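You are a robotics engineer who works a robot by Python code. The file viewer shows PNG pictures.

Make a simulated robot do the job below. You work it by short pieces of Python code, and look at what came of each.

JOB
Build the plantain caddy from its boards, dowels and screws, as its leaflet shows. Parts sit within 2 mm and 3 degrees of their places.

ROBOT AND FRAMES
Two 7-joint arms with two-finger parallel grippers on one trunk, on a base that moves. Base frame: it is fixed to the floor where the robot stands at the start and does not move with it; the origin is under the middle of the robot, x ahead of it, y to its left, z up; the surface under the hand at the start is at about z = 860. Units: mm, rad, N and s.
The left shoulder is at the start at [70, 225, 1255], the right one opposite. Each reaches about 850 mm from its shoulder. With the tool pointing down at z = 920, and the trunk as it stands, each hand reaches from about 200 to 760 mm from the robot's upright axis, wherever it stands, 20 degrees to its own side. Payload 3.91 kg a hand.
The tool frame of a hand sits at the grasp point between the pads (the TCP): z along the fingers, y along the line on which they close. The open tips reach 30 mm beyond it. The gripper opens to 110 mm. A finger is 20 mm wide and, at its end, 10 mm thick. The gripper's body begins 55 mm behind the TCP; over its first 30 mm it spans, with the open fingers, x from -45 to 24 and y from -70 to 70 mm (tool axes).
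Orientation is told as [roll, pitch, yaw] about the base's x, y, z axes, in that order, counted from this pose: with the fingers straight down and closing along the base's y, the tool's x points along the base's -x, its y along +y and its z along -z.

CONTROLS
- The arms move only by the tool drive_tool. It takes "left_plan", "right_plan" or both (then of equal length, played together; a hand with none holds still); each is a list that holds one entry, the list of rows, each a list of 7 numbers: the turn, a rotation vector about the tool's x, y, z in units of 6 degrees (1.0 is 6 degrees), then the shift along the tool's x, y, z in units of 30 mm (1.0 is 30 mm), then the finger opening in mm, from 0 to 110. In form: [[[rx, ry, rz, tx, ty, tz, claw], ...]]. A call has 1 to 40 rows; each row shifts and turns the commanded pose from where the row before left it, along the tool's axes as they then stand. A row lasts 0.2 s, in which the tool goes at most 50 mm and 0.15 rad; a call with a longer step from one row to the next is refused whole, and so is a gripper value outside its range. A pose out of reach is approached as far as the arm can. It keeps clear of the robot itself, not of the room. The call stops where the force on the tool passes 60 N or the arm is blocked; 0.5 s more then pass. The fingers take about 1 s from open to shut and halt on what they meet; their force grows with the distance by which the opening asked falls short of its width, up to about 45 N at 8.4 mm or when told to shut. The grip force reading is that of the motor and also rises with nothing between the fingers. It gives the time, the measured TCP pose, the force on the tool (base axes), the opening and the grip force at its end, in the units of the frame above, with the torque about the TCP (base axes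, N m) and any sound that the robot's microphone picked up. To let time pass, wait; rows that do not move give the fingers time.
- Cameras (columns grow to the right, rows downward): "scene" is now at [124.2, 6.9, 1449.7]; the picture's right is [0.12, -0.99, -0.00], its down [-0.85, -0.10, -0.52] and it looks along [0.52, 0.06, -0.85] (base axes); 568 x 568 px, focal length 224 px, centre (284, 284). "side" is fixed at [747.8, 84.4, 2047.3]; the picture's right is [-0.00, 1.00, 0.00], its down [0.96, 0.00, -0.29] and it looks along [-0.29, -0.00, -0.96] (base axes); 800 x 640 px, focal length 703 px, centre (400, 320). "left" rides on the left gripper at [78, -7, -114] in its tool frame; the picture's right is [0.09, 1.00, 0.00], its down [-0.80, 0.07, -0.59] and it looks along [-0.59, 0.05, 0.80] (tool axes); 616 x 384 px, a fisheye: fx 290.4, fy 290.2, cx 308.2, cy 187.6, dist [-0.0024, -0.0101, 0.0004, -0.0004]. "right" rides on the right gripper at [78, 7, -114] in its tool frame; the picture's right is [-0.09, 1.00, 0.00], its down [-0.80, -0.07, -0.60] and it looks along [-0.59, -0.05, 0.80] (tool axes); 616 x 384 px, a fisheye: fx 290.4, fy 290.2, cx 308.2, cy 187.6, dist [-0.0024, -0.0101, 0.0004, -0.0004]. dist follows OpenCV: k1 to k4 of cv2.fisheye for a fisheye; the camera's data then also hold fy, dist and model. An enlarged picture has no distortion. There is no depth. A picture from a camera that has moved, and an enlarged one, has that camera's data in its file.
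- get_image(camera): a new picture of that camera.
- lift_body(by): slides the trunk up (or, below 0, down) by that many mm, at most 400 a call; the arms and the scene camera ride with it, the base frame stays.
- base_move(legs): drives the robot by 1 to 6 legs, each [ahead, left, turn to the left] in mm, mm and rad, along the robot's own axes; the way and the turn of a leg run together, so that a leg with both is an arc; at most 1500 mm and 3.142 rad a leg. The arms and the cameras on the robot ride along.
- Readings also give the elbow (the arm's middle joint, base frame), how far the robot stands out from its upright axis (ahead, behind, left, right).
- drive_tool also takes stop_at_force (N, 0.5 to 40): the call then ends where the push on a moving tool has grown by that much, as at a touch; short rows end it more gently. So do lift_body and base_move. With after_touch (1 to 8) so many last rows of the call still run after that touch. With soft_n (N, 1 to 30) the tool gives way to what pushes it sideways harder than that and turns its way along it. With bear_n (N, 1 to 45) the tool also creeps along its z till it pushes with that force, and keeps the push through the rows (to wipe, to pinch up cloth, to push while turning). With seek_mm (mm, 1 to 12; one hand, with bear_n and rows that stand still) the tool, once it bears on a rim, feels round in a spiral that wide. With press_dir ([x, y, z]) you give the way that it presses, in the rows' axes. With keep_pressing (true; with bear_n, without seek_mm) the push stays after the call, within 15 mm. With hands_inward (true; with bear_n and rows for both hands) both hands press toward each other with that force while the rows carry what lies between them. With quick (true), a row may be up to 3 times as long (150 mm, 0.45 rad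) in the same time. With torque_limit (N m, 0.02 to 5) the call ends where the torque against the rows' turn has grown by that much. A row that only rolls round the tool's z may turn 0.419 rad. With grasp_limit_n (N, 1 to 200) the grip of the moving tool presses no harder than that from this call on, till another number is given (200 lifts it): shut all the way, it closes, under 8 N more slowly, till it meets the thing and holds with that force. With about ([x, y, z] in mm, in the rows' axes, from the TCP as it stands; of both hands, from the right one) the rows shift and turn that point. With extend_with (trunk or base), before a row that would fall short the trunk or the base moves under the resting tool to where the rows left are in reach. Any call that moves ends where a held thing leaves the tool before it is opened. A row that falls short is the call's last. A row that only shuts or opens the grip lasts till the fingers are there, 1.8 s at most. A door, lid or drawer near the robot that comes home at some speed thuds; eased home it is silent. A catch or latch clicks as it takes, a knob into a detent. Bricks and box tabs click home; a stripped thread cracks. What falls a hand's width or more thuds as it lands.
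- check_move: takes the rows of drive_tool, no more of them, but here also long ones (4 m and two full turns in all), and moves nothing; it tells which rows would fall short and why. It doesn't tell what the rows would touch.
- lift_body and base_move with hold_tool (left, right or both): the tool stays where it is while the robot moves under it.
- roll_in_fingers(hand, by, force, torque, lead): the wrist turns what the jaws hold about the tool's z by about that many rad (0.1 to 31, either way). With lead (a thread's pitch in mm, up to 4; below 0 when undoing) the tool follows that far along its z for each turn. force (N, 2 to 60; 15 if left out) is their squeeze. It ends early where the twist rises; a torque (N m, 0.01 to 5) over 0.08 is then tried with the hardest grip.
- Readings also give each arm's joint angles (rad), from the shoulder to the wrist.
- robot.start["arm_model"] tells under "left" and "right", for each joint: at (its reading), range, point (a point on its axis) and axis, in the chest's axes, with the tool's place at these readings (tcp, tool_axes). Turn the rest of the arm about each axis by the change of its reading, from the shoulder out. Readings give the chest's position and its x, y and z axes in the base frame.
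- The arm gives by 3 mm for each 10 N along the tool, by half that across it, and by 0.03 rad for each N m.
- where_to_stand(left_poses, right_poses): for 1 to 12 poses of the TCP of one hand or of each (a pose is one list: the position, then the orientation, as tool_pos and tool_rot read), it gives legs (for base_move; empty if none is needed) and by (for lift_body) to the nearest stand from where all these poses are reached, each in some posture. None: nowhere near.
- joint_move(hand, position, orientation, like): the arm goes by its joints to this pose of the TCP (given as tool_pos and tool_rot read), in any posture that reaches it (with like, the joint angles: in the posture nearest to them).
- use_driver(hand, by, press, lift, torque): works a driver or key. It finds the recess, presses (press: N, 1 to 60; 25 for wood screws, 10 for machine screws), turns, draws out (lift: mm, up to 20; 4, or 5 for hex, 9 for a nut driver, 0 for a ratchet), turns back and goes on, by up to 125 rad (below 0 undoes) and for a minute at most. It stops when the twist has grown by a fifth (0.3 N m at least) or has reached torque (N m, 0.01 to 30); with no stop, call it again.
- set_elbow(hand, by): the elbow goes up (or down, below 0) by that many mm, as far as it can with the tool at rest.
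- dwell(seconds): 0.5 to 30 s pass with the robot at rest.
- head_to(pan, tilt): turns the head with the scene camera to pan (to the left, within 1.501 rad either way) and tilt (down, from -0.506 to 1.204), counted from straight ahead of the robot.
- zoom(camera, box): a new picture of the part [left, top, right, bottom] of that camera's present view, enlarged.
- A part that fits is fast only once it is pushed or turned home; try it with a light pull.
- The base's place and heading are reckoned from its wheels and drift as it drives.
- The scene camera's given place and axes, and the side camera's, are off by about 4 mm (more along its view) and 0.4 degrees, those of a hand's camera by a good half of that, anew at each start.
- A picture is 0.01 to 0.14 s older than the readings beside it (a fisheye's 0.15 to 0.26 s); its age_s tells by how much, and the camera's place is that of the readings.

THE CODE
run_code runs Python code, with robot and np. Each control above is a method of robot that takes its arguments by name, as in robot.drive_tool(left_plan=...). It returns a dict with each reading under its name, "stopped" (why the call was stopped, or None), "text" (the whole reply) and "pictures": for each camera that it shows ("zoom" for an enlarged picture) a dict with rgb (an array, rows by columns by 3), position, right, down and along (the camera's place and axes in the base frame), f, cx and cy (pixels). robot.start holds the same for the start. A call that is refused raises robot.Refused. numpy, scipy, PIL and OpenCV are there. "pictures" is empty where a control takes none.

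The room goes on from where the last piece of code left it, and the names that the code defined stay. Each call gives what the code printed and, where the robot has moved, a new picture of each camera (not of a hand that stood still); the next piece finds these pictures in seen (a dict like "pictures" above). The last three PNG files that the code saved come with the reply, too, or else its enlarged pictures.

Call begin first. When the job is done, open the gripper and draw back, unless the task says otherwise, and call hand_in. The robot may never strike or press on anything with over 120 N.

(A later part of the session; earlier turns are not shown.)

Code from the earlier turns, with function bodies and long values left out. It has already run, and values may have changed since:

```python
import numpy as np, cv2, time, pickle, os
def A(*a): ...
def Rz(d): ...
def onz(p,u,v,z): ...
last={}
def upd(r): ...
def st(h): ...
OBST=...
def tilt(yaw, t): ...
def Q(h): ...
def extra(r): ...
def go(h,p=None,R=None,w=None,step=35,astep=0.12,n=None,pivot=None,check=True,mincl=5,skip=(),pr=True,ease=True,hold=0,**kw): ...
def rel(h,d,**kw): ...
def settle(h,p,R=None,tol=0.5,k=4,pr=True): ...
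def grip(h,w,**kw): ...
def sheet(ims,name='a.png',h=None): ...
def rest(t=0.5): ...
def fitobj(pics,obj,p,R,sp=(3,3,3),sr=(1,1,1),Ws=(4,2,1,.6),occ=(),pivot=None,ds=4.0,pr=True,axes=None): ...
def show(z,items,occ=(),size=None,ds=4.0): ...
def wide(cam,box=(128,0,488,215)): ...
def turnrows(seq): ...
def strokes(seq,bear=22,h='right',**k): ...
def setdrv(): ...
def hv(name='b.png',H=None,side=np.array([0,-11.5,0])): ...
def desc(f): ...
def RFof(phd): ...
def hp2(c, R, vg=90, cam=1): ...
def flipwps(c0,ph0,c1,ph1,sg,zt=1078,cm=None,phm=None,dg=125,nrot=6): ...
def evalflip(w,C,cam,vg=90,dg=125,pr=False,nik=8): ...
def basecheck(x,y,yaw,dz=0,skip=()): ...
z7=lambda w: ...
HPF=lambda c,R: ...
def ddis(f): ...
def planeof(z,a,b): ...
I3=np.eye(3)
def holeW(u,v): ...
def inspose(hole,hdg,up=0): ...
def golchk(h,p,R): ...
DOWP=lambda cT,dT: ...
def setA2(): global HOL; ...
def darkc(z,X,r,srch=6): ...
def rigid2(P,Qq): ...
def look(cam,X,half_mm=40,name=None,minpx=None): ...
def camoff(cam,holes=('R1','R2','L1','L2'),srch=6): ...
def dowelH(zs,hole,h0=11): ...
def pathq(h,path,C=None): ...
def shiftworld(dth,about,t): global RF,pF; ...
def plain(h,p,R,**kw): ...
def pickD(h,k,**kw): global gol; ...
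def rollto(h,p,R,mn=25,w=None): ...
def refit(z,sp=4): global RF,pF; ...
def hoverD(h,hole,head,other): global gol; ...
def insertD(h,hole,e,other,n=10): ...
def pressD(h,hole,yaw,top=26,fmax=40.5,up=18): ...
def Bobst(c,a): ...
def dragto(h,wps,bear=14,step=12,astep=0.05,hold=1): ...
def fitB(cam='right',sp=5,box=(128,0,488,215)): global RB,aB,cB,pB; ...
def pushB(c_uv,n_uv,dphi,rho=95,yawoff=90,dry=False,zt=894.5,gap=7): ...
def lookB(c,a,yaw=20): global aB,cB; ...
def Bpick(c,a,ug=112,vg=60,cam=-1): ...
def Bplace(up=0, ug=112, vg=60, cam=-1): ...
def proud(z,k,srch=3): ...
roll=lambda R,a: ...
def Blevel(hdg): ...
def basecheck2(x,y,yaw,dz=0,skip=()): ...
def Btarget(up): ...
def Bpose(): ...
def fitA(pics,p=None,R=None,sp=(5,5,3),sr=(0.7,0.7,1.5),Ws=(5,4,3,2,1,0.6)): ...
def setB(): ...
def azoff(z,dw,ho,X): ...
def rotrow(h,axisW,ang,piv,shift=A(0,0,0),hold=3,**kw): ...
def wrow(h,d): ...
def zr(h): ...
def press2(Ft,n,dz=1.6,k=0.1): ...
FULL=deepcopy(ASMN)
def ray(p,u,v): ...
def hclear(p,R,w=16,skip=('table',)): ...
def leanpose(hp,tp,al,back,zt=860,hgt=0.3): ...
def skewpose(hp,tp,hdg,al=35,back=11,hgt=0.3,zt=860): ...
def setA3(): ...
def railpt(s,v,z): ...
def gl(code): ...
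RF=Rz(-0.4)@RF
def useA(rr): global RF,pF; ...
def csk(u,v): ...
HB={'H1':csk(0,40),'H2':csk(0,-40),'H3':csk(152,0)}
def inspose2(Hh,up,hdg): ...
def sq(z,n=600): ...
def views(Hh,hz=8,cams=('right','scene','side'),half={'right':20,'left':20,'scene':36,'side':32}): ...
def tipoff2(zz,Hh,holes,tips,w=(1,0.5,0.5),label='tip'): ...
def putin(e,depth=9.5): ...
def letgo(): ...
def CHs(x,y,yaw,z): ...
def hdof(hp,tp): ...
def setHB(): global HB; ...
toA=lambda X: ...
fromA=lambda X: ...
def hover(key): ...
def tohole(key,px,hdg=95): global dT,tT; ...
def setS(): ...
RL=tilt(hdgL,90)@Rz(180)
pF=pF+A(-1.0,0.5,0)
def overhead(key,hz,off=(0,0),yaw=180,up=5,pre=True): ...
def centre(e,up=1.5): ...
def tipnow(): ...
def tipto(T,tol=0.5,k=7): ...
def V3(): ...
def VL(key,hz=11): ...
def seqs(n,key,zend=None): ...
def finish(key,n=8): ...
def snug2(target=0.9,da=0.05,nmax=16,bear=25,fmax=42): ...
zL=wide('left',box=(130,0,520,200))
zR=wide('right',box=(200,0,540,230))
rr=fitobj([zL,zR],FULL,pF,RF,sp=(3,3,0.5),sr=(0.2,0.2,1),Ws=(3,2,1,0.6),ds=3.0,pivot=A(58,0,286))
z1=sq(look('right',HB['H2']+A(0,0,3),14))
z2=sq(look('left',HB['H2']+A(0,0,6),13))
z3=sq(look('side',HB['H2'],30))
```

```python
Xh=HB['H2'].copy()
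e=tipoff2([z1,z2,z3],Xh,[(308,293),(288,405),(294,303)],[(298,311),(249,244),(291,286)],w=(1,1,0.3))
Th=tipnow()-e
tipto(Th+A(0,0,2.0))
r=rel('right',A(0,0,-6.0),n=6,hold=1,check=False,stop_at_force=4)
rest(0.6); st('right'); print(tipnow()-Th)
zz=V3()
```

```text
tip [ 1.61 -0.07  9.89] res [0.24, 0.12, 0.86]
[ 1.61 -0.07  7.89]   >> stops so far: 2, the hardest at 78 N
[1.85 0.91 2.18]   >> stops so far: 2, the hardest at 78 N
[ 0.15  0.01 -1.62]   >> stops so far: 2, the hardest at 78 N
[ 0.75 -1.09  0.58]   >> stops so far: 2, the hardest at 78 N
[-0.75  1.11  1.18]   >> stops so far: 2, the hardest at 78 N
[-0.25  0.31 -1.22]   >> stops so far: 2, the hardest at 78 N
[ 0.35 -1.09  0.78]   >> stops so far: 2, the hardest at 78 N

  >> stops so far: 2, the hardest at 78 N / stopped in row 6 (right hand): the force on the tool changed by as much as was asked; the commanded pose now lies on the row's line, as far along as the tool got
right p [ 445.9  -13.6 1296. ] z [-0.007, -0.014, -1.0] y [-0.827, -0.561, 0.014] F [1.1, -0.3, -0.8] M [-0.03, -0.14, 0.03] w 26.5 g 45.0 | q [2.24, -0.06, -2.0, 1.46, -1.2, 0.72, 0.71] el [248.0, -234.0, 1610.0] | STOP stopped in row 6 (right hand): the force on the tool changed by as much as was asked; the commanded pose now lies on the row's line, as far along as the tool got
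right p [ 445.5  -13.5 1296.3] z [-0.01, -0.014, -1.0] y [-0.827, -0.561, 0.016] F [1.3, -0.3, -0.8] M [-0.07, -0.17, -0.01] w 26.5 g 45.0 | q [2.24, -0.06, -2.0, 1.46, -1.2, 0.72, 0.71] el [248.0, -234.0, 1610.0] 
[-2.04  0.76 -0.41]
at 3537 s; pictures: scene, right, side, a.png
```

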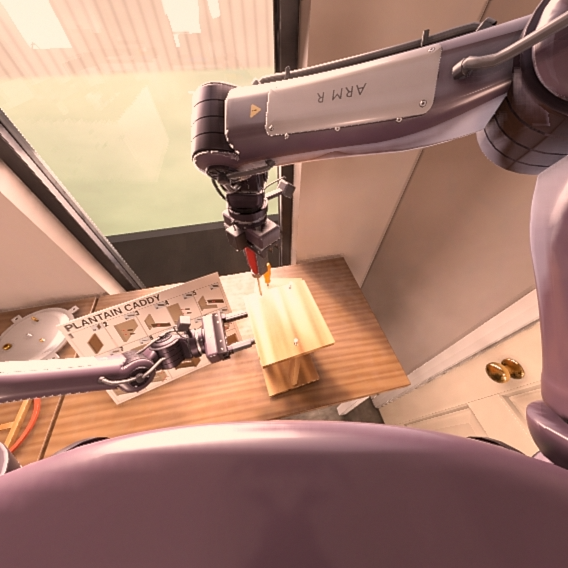

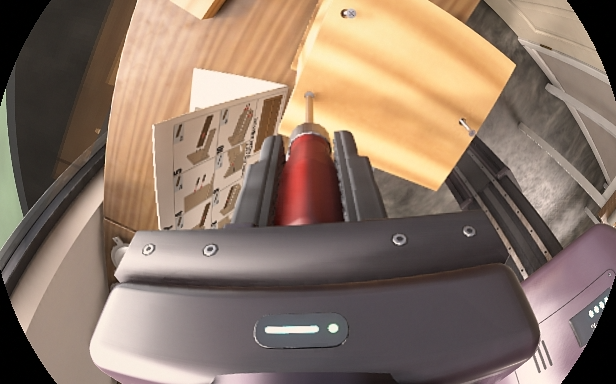

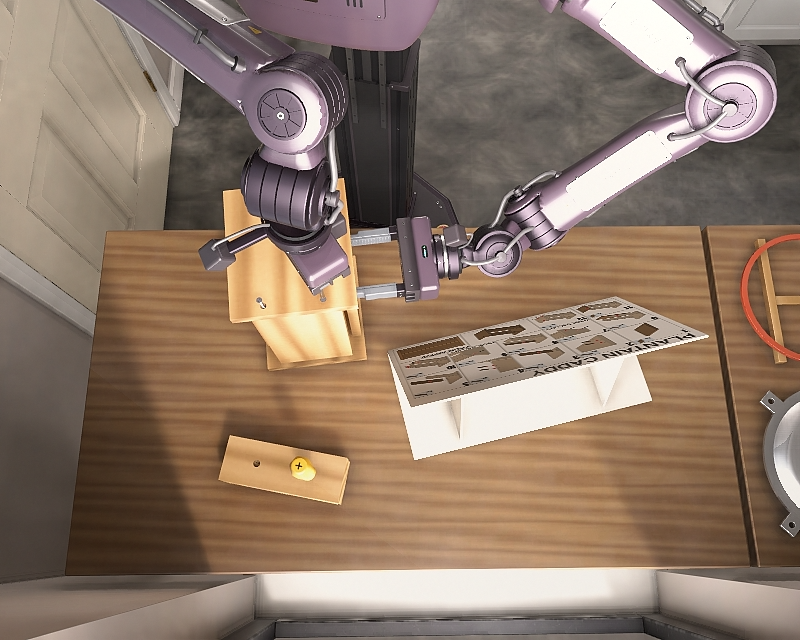

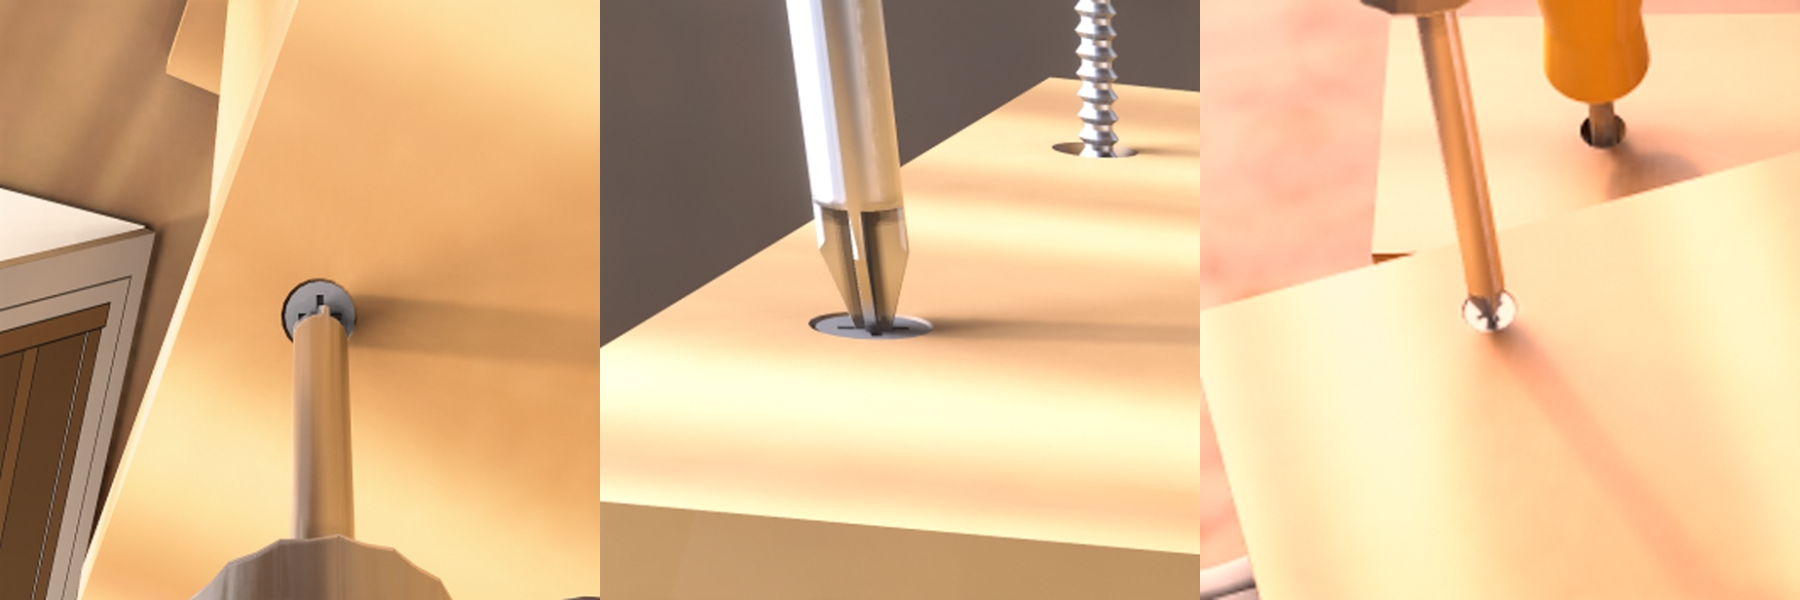

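```python
rel('right',A(1.3,-0.4,0),n=1,hold=2,check=False,pr=False)
def bearstill(n,bear):
    r=robot.drive_tool(right_plan=[turnrows([(0,n)])],bear_n=bear); upd(r)
    print('F',np.round(r['right_force'],1),'M',np.round(r['right_moment'],2),'z',round(tipnow()[2]-Th[2],1),r['right_gripper_width'],r['stopped'] or ''); return r
for b in (8,12,20,24,24): r=bearstill(4,b)
zz=V3()
```

```text
>> stops so far: 2, the hardest at 78 N
F [ 0.3 -0.4  1.7] M [ 0.1  -0.01  0.03] z -0.9 26.5 
F [-0.7 -1.9 11.9] M [-0.24  0.09  1.1 ] z -4.4 27.2 
F [-1.4 -0.8 18.6] M [-0.14  0.2   0.36] z -4.3 26.9 
F [-0.3 -1.7 22.7] M [-0.41  0.07  0.1 ] z -4.4 26.9 
F [-1.1 -0.7 24. ] M [-0.08  0.22  0.7 ] z -4.4 26.8
at 3544 s; pictures: scene, side, a.png
```

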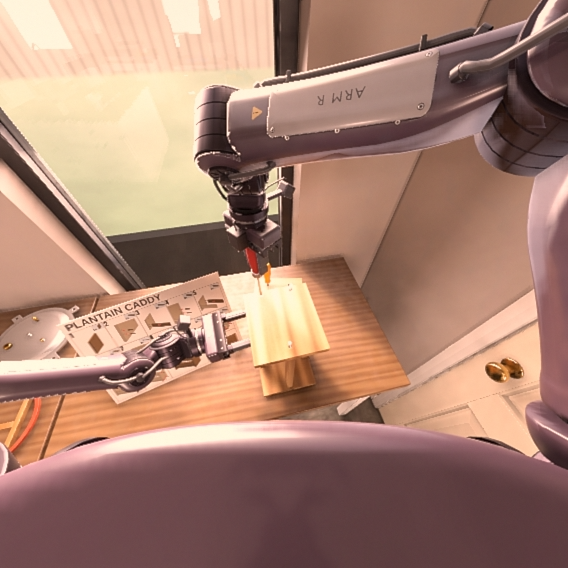

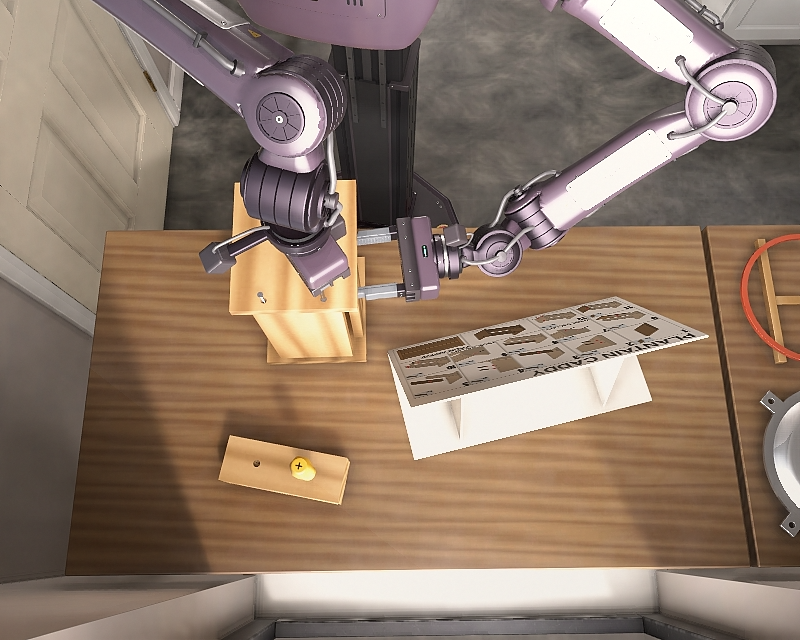

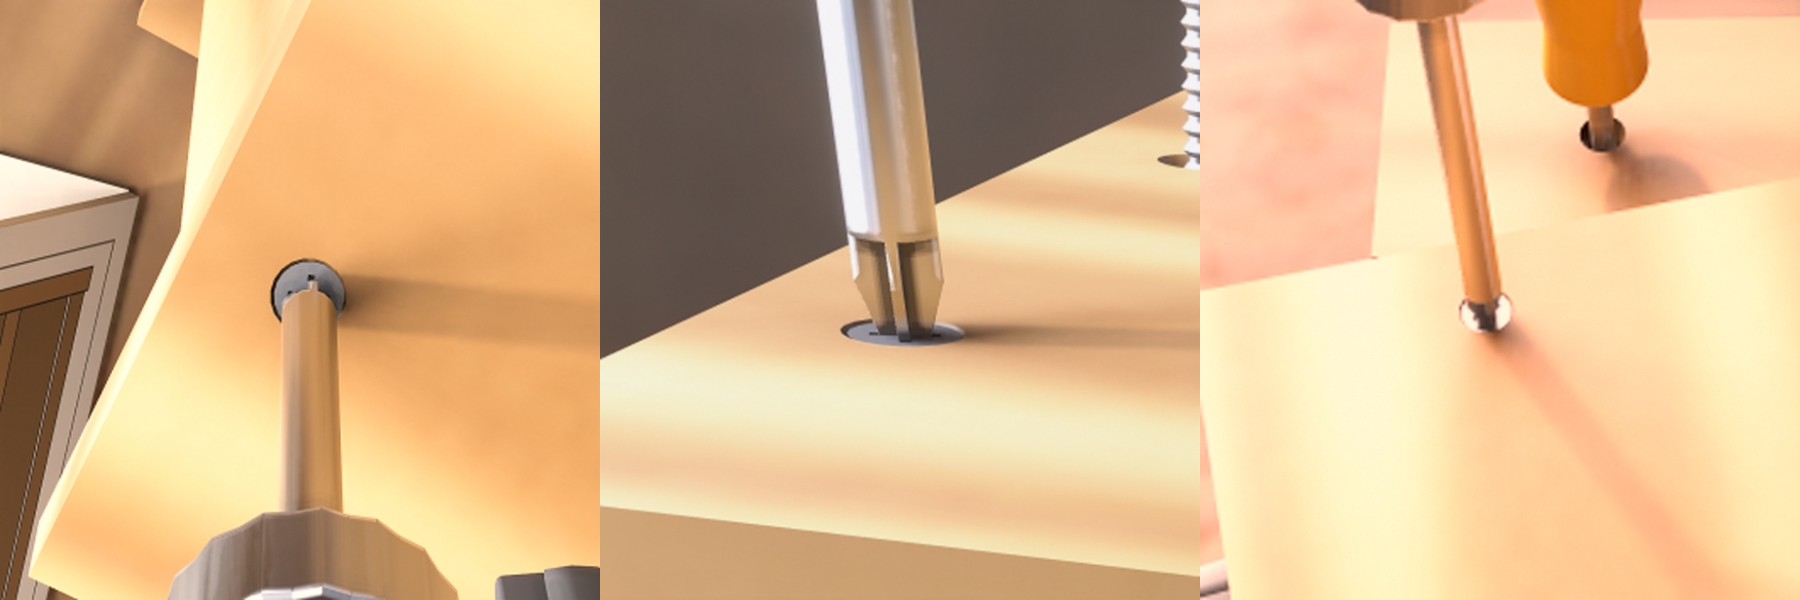

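```python
r=rel('right',A(0,0,22),n=3,hold=2,check=False)
for i in range(4):
    rest(0.5); print(np.round(last['left_force'],1),np.round(last['left_moment'],2),last['left_gripper_width'])
zL=wide('left',box=(130,0,520,200)); zR=wide('right',box=(200,0,540,230))
pv=HB['H2'].copy(); pv[2]=876
pF1=pv+Rz(-6)@(pF-pv); RF1=Rz(-6)@RF
rr=fitobj([zL,zR],FULL,pF1,RF1,sp=(3,3,0.5),sr=(0.2,0.2,2),Ws=(6,4,3,2,1,0.6),ds=3.0,pivot=A(0,-40,286))
useA(rr); setS()
sheet([show(zL,[(FULL,pF,RF)]),show(zR,[(FULL,pF,RF)])],'a.png')
```

```text
>> stops so far: 2, the hardest at 78 N
right p [ 446.9  -14.9 1306.6] z [-0.01, -0.012, -1.0] y [-0.83, -0.558, 0.015] F [0.9, 0.4, -1.3] M [-0.01, -0.04, -0.02] w 26.4 g 45.3 | q [2.26, -0.06, -1.99, 1.44, -1.22, 0.74, 0.7] el [244.0, -234.0, 1615.0] 
[ 2.2  0.9 -0.7] [0.   0.03 0.01] 68.9
[ 1.8 -0.2  0.6] [ 0.01 -0.01  0.01] 68.9
[1.4 0.  0.7] [-0.01  0.    0.03] 68.9
[ 1.8 -0.4  0.4] [-0.02 -0.01  0.04] 68.9
fit n [365, 604] in 0.45 d [-2.72 -4.53 -0.03] rot [-0.13  0.12  0.36] sd [0.13 0.24 0.07] [0.01 0.01 0.02]
pF [444.39 -53.68 876.  ] -178.03666041254965 dz -0.8
at 3548 s; pictures: scene, right, side, a.png
```

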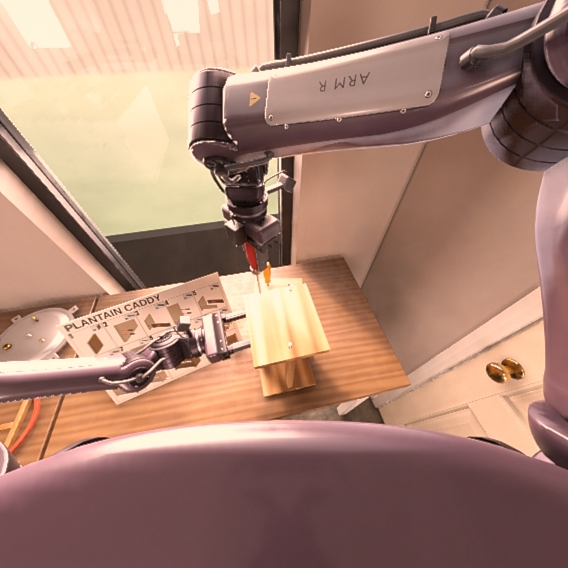

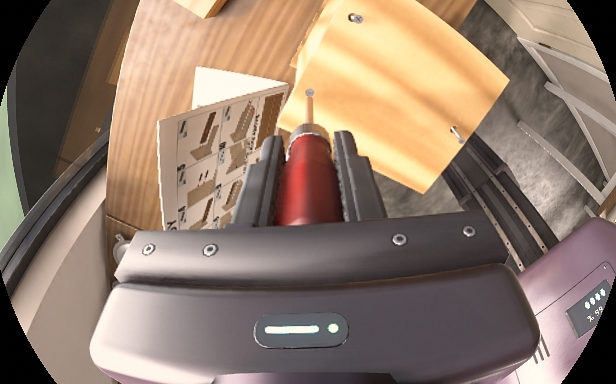

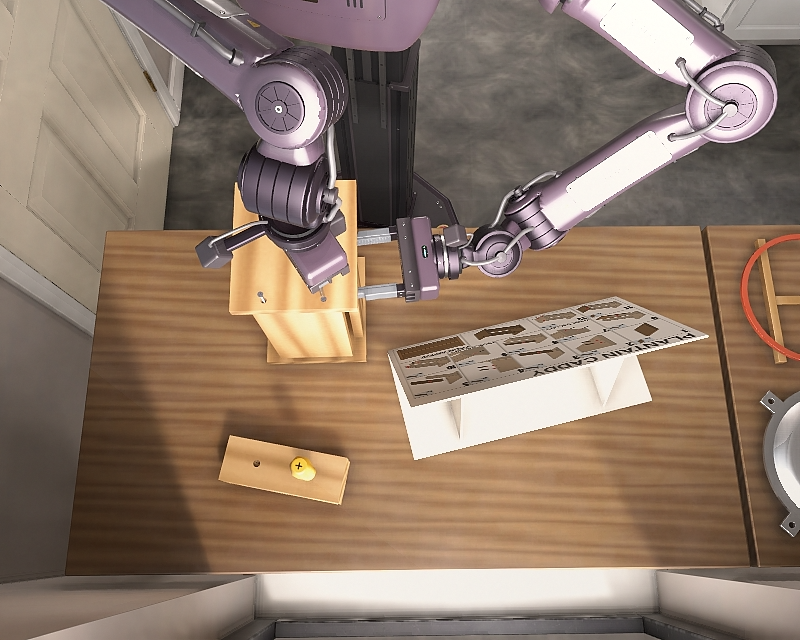

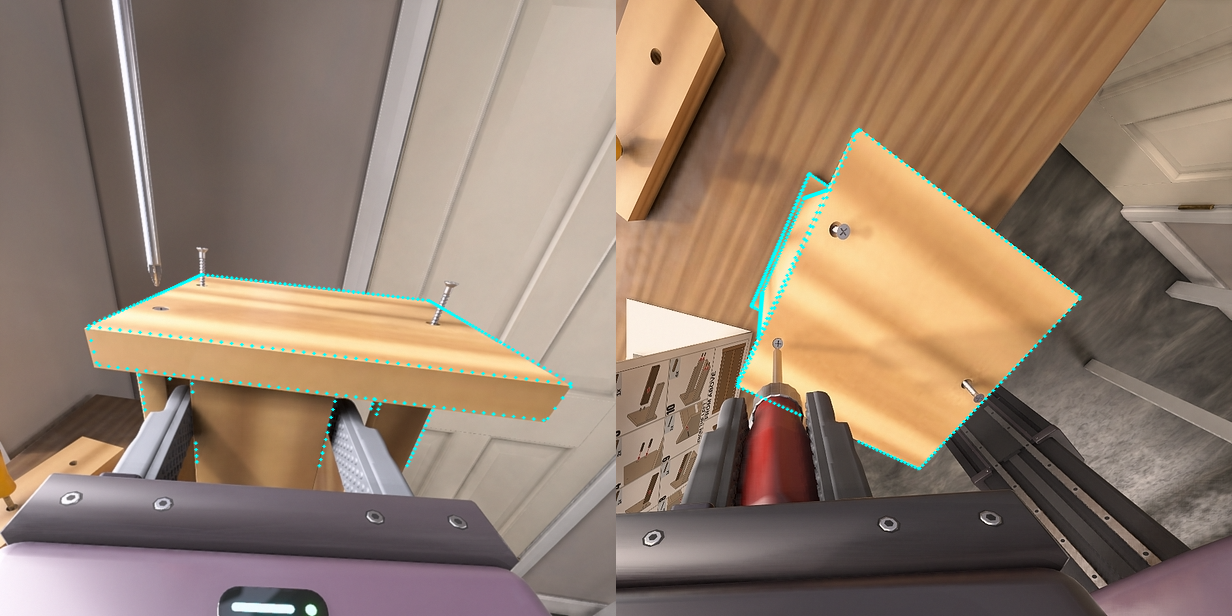

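```python
def guard(w=68.5):
    global RL
    grip('left',80)
    hdgL=np.degrees(np.arctan2(RF[1,1],RF[0,1])); RL=tilt(hdgL,90)@Rz(180)
    pg=railpt(-1,68,1123)-RL[:,2]*30
    go('left',pg,RL,step=3,astep=0.03,check=False,stop_at_force=3,hold=2); settle('left',pg,RL,tol=0.5,k=3)
    grip('left',w); rest(0.6); st('left')
guard()
OBST.pop('s2',None)
def setS():
    setHB()
    for k,kk in (('s1','H1'),('s2','H2'),('s3','H3')):
        if k in OBST: OBST[k]=(HB[kk]+A(0,0,12),I3,A(5,5,12))
rel('right',A(0,0,36),n=3,hold=1,check=False)
DT=A(-1.4,0,136)
zz,Xh=overhead('H1',22.0,(0.5,0.5),yaw=185)
```

```text
>> stops so far: 2, the hardest at 78 N
  >> stops so far: 2, the hardest at 78 N
left p [ 384.3   42.8 1123.1] z [0.033, -0.999, 0.001] y [-0.999, -0.033, -0.003] F [-0.2, 0.0, -1.0] M [0.03, 0.03, -0.02] w 79.8 g 0.0 | q [1.1, 1.18, -2.1, 1.89, 0.51, 0.7, -2.16] el [256.0, 464.0, 1362.0] 
  >> stops so far: 2, the hardest at 78 N
  >> stops so far: 2, the hardest at 78 N
  >> stops so far: 2, the hardest at 78 N
left p [ 382.9   42.1 1123.1] z [0.036, -0.999, -0.002] y [-0.999, -0.036, -0.004] F [-0.8, -0.1, -0.1] M [0.03, -0.03, 0.02] w 79.8 g 0.1 | q [1.1, 1.18, -2.11, 1.9, 0.5, 0.7, -2.17] el [253.0, 462.0, 1364.0] 
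  >> stops so far: 2, the hardest at 78 N
left p [ 382.5   42.8 1122.6] z [0.034, -0.999, -0.001] y [-0.999, -0.034, -0.003] F [-0.7, -0.6, -0.2] M [0.01, 0.0, -0.02] w 69.0 g 0.1 | q [1.1, 1.18, -2.11, 1.9, 0.5, 0.7, -2.17] el [253.0, 463.0, 1363.0] 
  >> stops so far: 2, the hardest at 78 N
right p [ 449.2  -14.5 1343.4] z [-0.01, -0.012, -1.0] y [-0.829, -0.56, 0.015] F [-0.4, 0.3, -1.0] M [0.0, 0.0, 0.01] w 26.4 g 44.7 | q [2.37, -0.08, -2.03, 1.42, -1.2, 0.87, 0.68] el [224.0, -223.0, 1641.0] 
gate ([(19, 's1'), (43, 'B'), (59, 'botb')], 1205)
  >> stops so far: 2, the hardest at 78 N
  >> stops so far: 2, the hardest at 78 N
right p [ 447.7  -94.  1342.8] z [0.003, -0.003, -1.0] y [0.087, -0.996, 0.003] F [-0.2, -0.1, -1.2] M [0.01, 0.02, -0.02] w 26.4 g 45.1 | q [2.53, 0.07, -2.27, 1.64, -0.9, 0.91, -0.31] el [184.0, -267.0, 1674.0] 
  >> stops so far: 2, the hardest at 78 N
right p [ 446.6  -92.1 1325.2] z [0.001, 0.007, -1.0] y [0.086, -0.996, -0.007] F [-0.3, 0.4, -0.9] M [0.01, 0.04, 0.02] w 26.4 g 45.2 | q [2.5, 0.08, -2.26, 1.66, -0.89, 0.86, -0.29] el [190.0, -272.0, 1665.0] 
  >> stops so far: 2, the hardest at 78 N
  >> stops so far: 2, the hardest at 78 N
  >> stops so far: 2, the hardest at 78 N
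  >> stops so far: 2, the hardest at 78 N
right p [ 447.3  -91.6 1324.9] z [-0.0, 0.003, -1.0] y [0.094, -0.996, -0.003] F [0.2, 0.4, -0.1] M [0.01, -0.01, -0.01] w 26.4 g 45.0 | q [2.5, 0.08, -2.26, 1.66, -0.89, 0.87, -0.3] el [193.0, -270.0, 1665.0]
at 3563 s; pictures: scene, right, left, side, a.png
```

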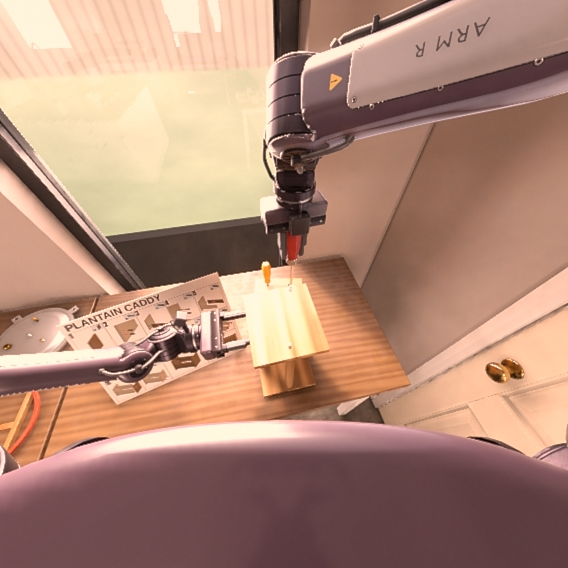

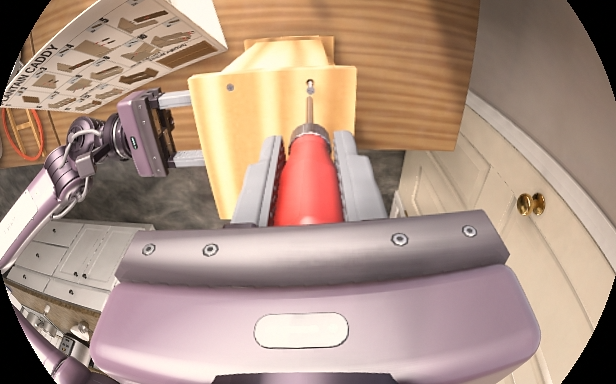

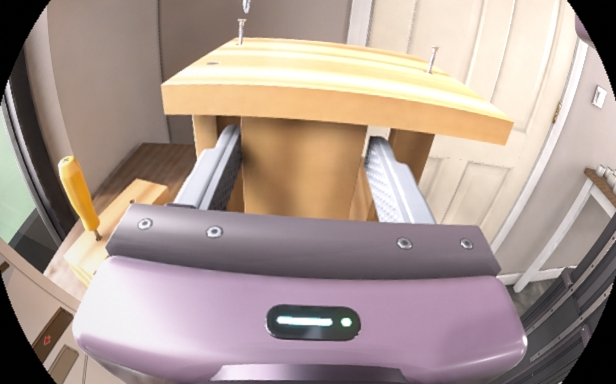

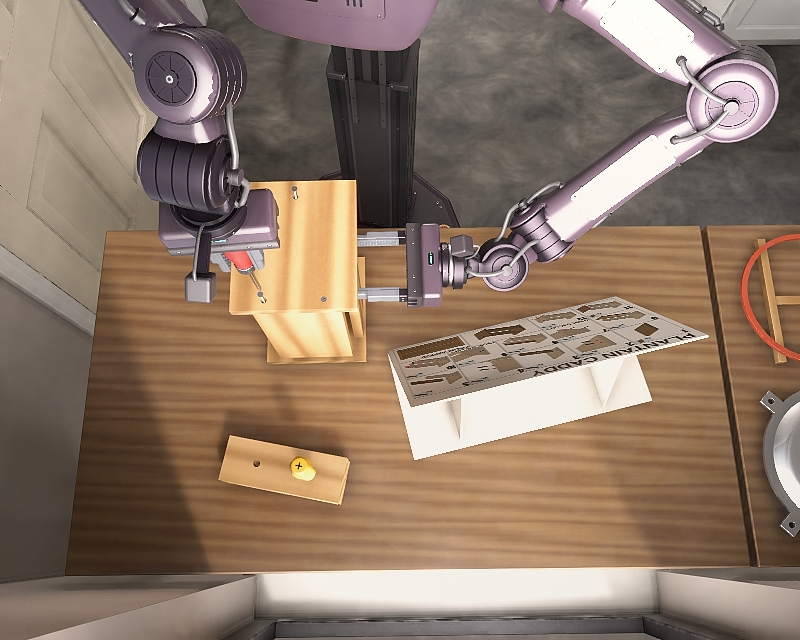

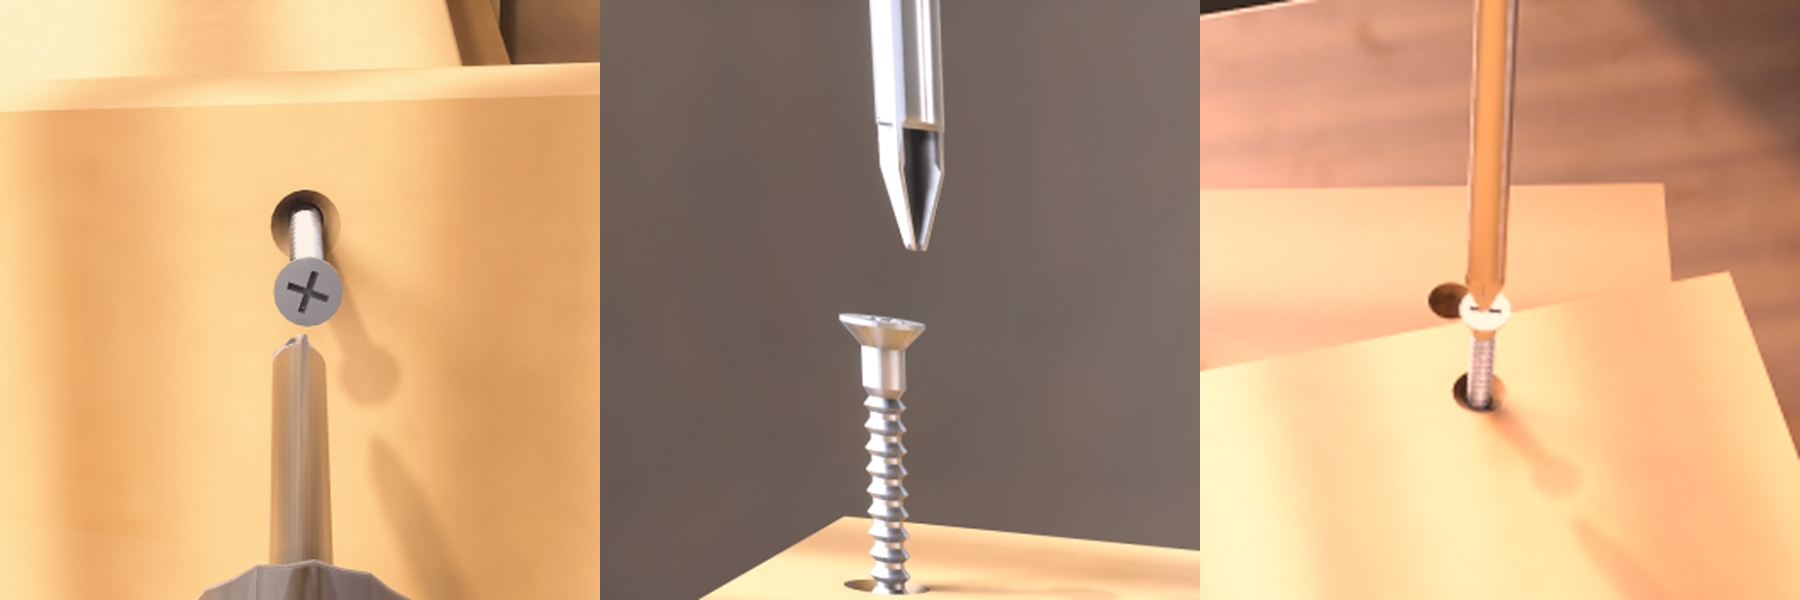

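```python
import io,contextlib
if 'extra0' not in globals(): extra0=extra
def extra(r):
    b=io.StringIO()
    with contextlib.redirect_stdout(b): out=extra0(r)
    s=b.getvalue().replace('stops so far: 2, the hardest at 78 N','').strip()
    if s.strip('>/ \n'): print('  '+s)
    return out
e=tipoff2(zz,Xh,[(308,293),(282,320),(285,311)],[(300,338),(317,248),(286,310)],w=(1,1,0.3))
Th=tipnow()-e
tipto(Th+A(0,0,2.5),tol=0.6,k=5)
rest(0.6); zz=V3(); print(tipnow()-Th)
```

```text
tip [-3.6   0.82  5.73] res [0.37, 0.32, 0.44]
[-3.6   0.82  3.23] [-1.14 -1.72  0.61] [ 0.26  0.88 -0.39] [ 0.16  0.58 -0.29] [0.16 0.98 1.41] 
[-0.88 -0.46  1.89]
at 3569 s; pictures: scene, right, side, a.png
```

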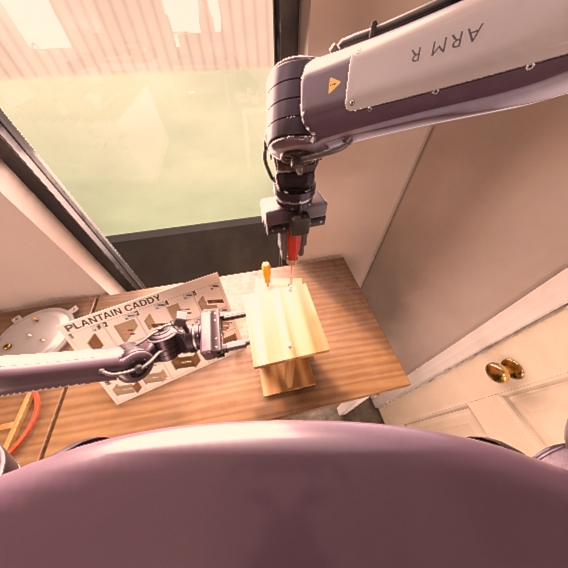

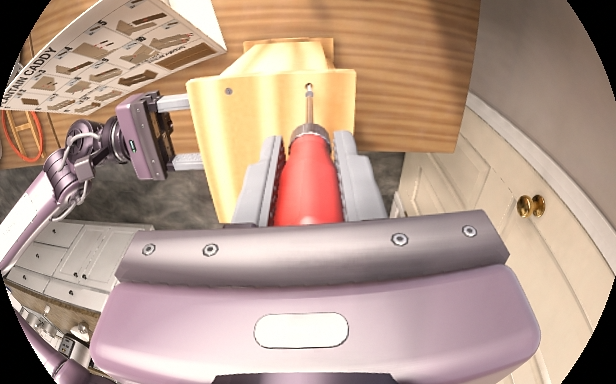

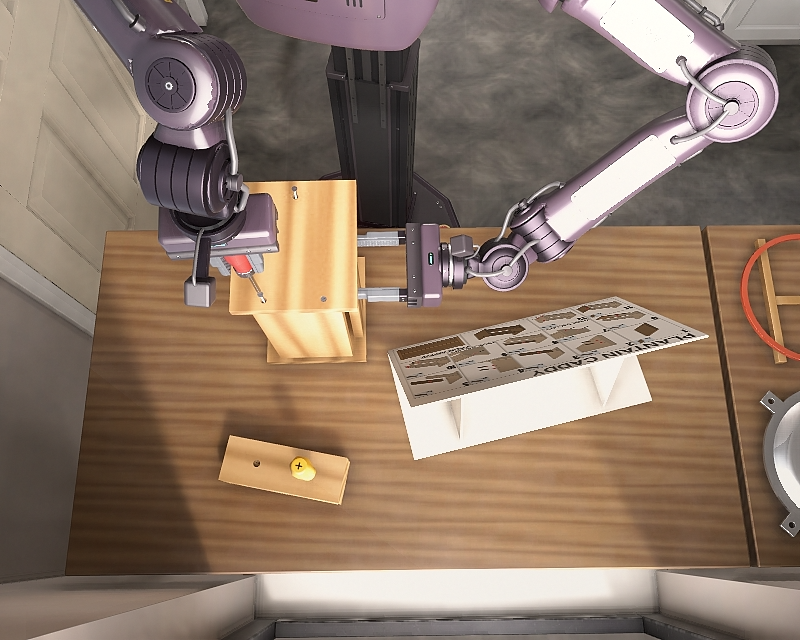

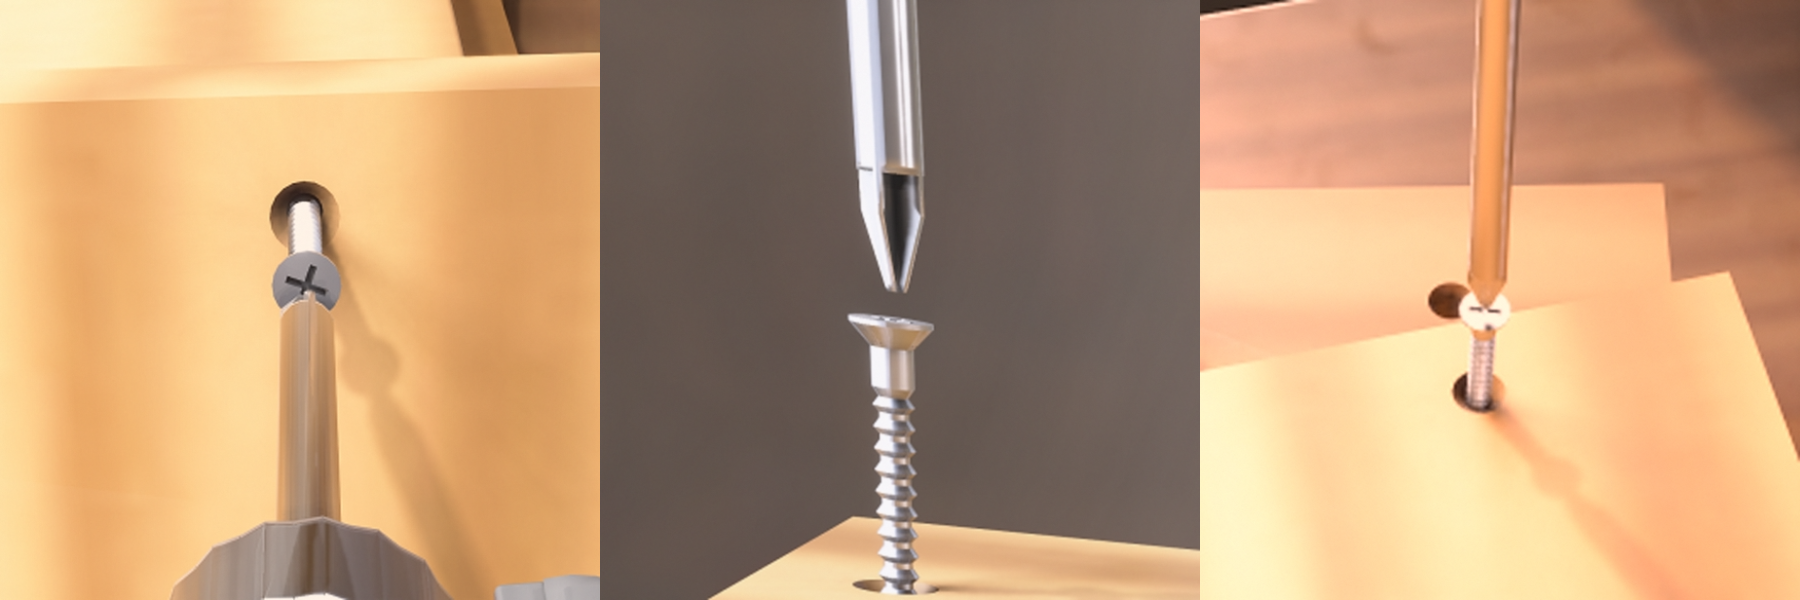

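```python
r=rel('right',A(0.6,0.1,-6.0),n=6,hold=1,check=False,stop_at_force=4)
rest(0.6); st('right'); print(tipnow()-Th)
zz=V3()
```

```text
>>  / stopped in row 7 (right hand): the force on the tool changed by as much as was asked; the commanded pose now lies on the row's line, as far along as the tool got
right p [ 452.1  -92.  1316.6] z [-0.0, 0.003, -1.0] y [0.094, -0.996, -0.003] F [0.8, 0.5, -1.0] M [-0.02, -0.03, -0.02] w 26.4 g 44.8 | q [2.47, 0.08, -2.27, 1.65, -0.88, 0.85, -0.31] el [198.0, -268.0, 1661.0] | STOP stopped in row 7 (right hand): the force on the tool changed by as much as was asked; the commanded pose now lies on the row's line, as far along as the tool got
right p [ 451.9  -92.1 1316.7] z [-0.0, 0.003, -1.0] y [0.094, -0.996, -0.003] F [0.2, -0.8, -0.4] M [0.01, 0.02, 0.0] w 26.4 g 44.9 | q [2.47, 0.08, -2.27, 1.65, -0.88, 0.85, -0.3] el [198.0, -268.0, 1661.0] 
[ 1.56  0.58 -2.49]
at 3572 s; pictures: scene, right, side, a.png
```

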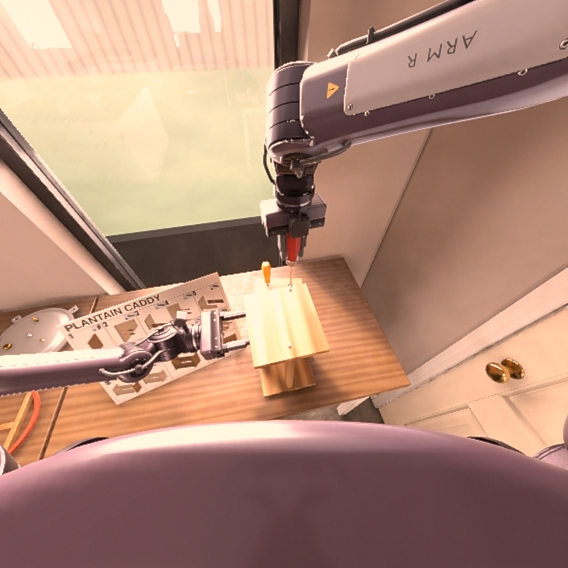

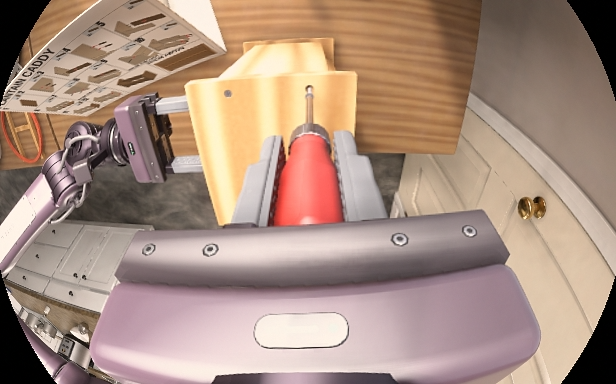

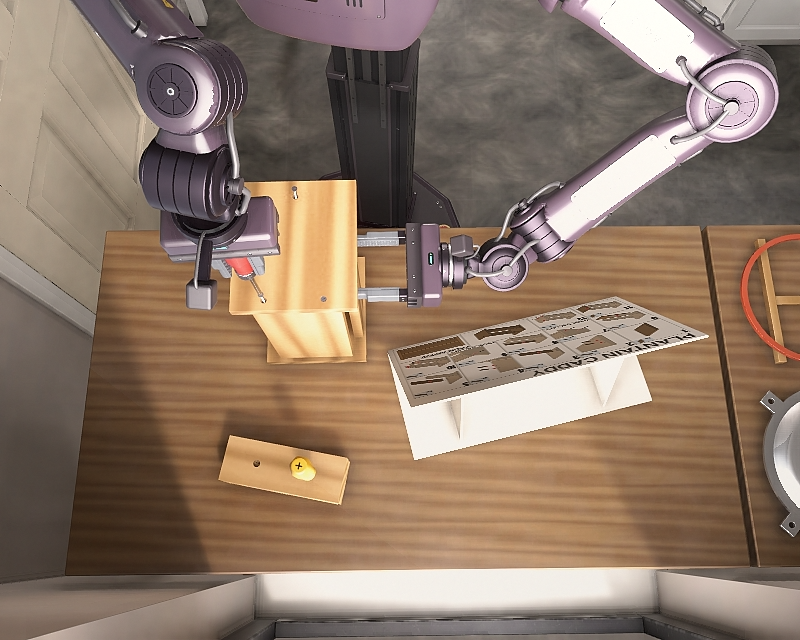

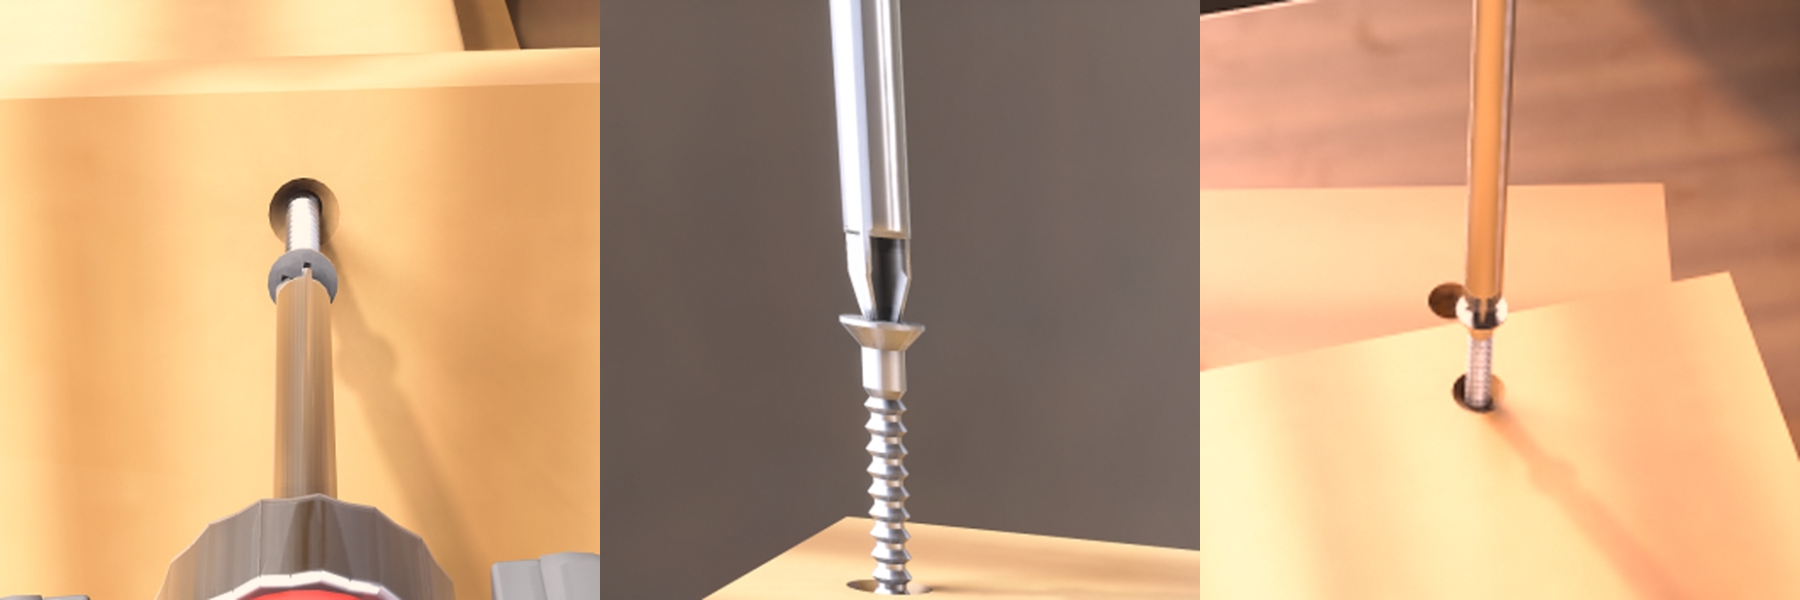

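```python
lean=onz(zz[0],302,283,1183)-onz(zz[0],304,213,1161); print(lean)
r=strokes([(0,5),(2.3,14),(0,2)],bear=22)
print(tipnow()-Th); st('left')
if not r['stopped']: seqs(2,'H1')
z=VL('H1')
```

```text
[-1.02  0.23 22.  ]
right p [ 448.5  -94.7 1316. ] z [-0.006, -0.007, -1.0] y [-0.805, 0.593, 0.001] F [-3.6, -3.7, 21.1] M [-0.39, 0.51, 0.0] w 26.4 g 44.7 | q [2.17, 0.18, -1.89, 1.52, -1.42, 0.6, 1.74] el [246.0, -305.0, 1595.0] 
[-0.42 -2.07 -3.2 ]
left p [ 381.6   43.1 1124.5] z [0.039, -0.999, -0.001] y [-0.999, -0.039, -0.001] F [2.7, -0.4, -1.4] M [0.03, 0.08, 0.05] w 69.2 g 1.7 | q [1.1, 1.18, -2.1, 1.89, 0.51, 0.7, -2.16] el [252.0, 462.0, 1362.0] 
right p [ 448.5  -91.6 1313.5] z [-0.004, -0.004, -1.0] y [-0.81, 0.587, 0.001] F [-4.5, -4.9, 23.2] M [-0.64, 0.68, 0.13] w 26.4 g 45.3 | q [2.1, 0.18, -1.8, 1.49, -1.5, 0.52, 1.7] el [256.0, -308.0, 1577.0] 
   tip [ 3.   2.6 15.5] L [ 4.8 -0.1 -0.3] [-0.04  0.05  0.07] 
right p [ 449.9  -91.7 1311.5] z [-0.01, -0.004, -1.0] y [-0.811, 0.585, 0.006] F [-5.0, -4.0, 23.2] M [-0.58, 0.68, 0.16] w 26.4 g 45.2 | q [2.09, 0.18, -1.8, 1.48, -1.5, 0.52, 1.69] el [256.0, -308.0, 1576.0] 
   tip [ 3.6  2.6 13.5] L [ 2.9  0.1 -0.2] [-0.03  0.05  0.11]
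at 3593 s; pictures: scene, right, side, a.png
```

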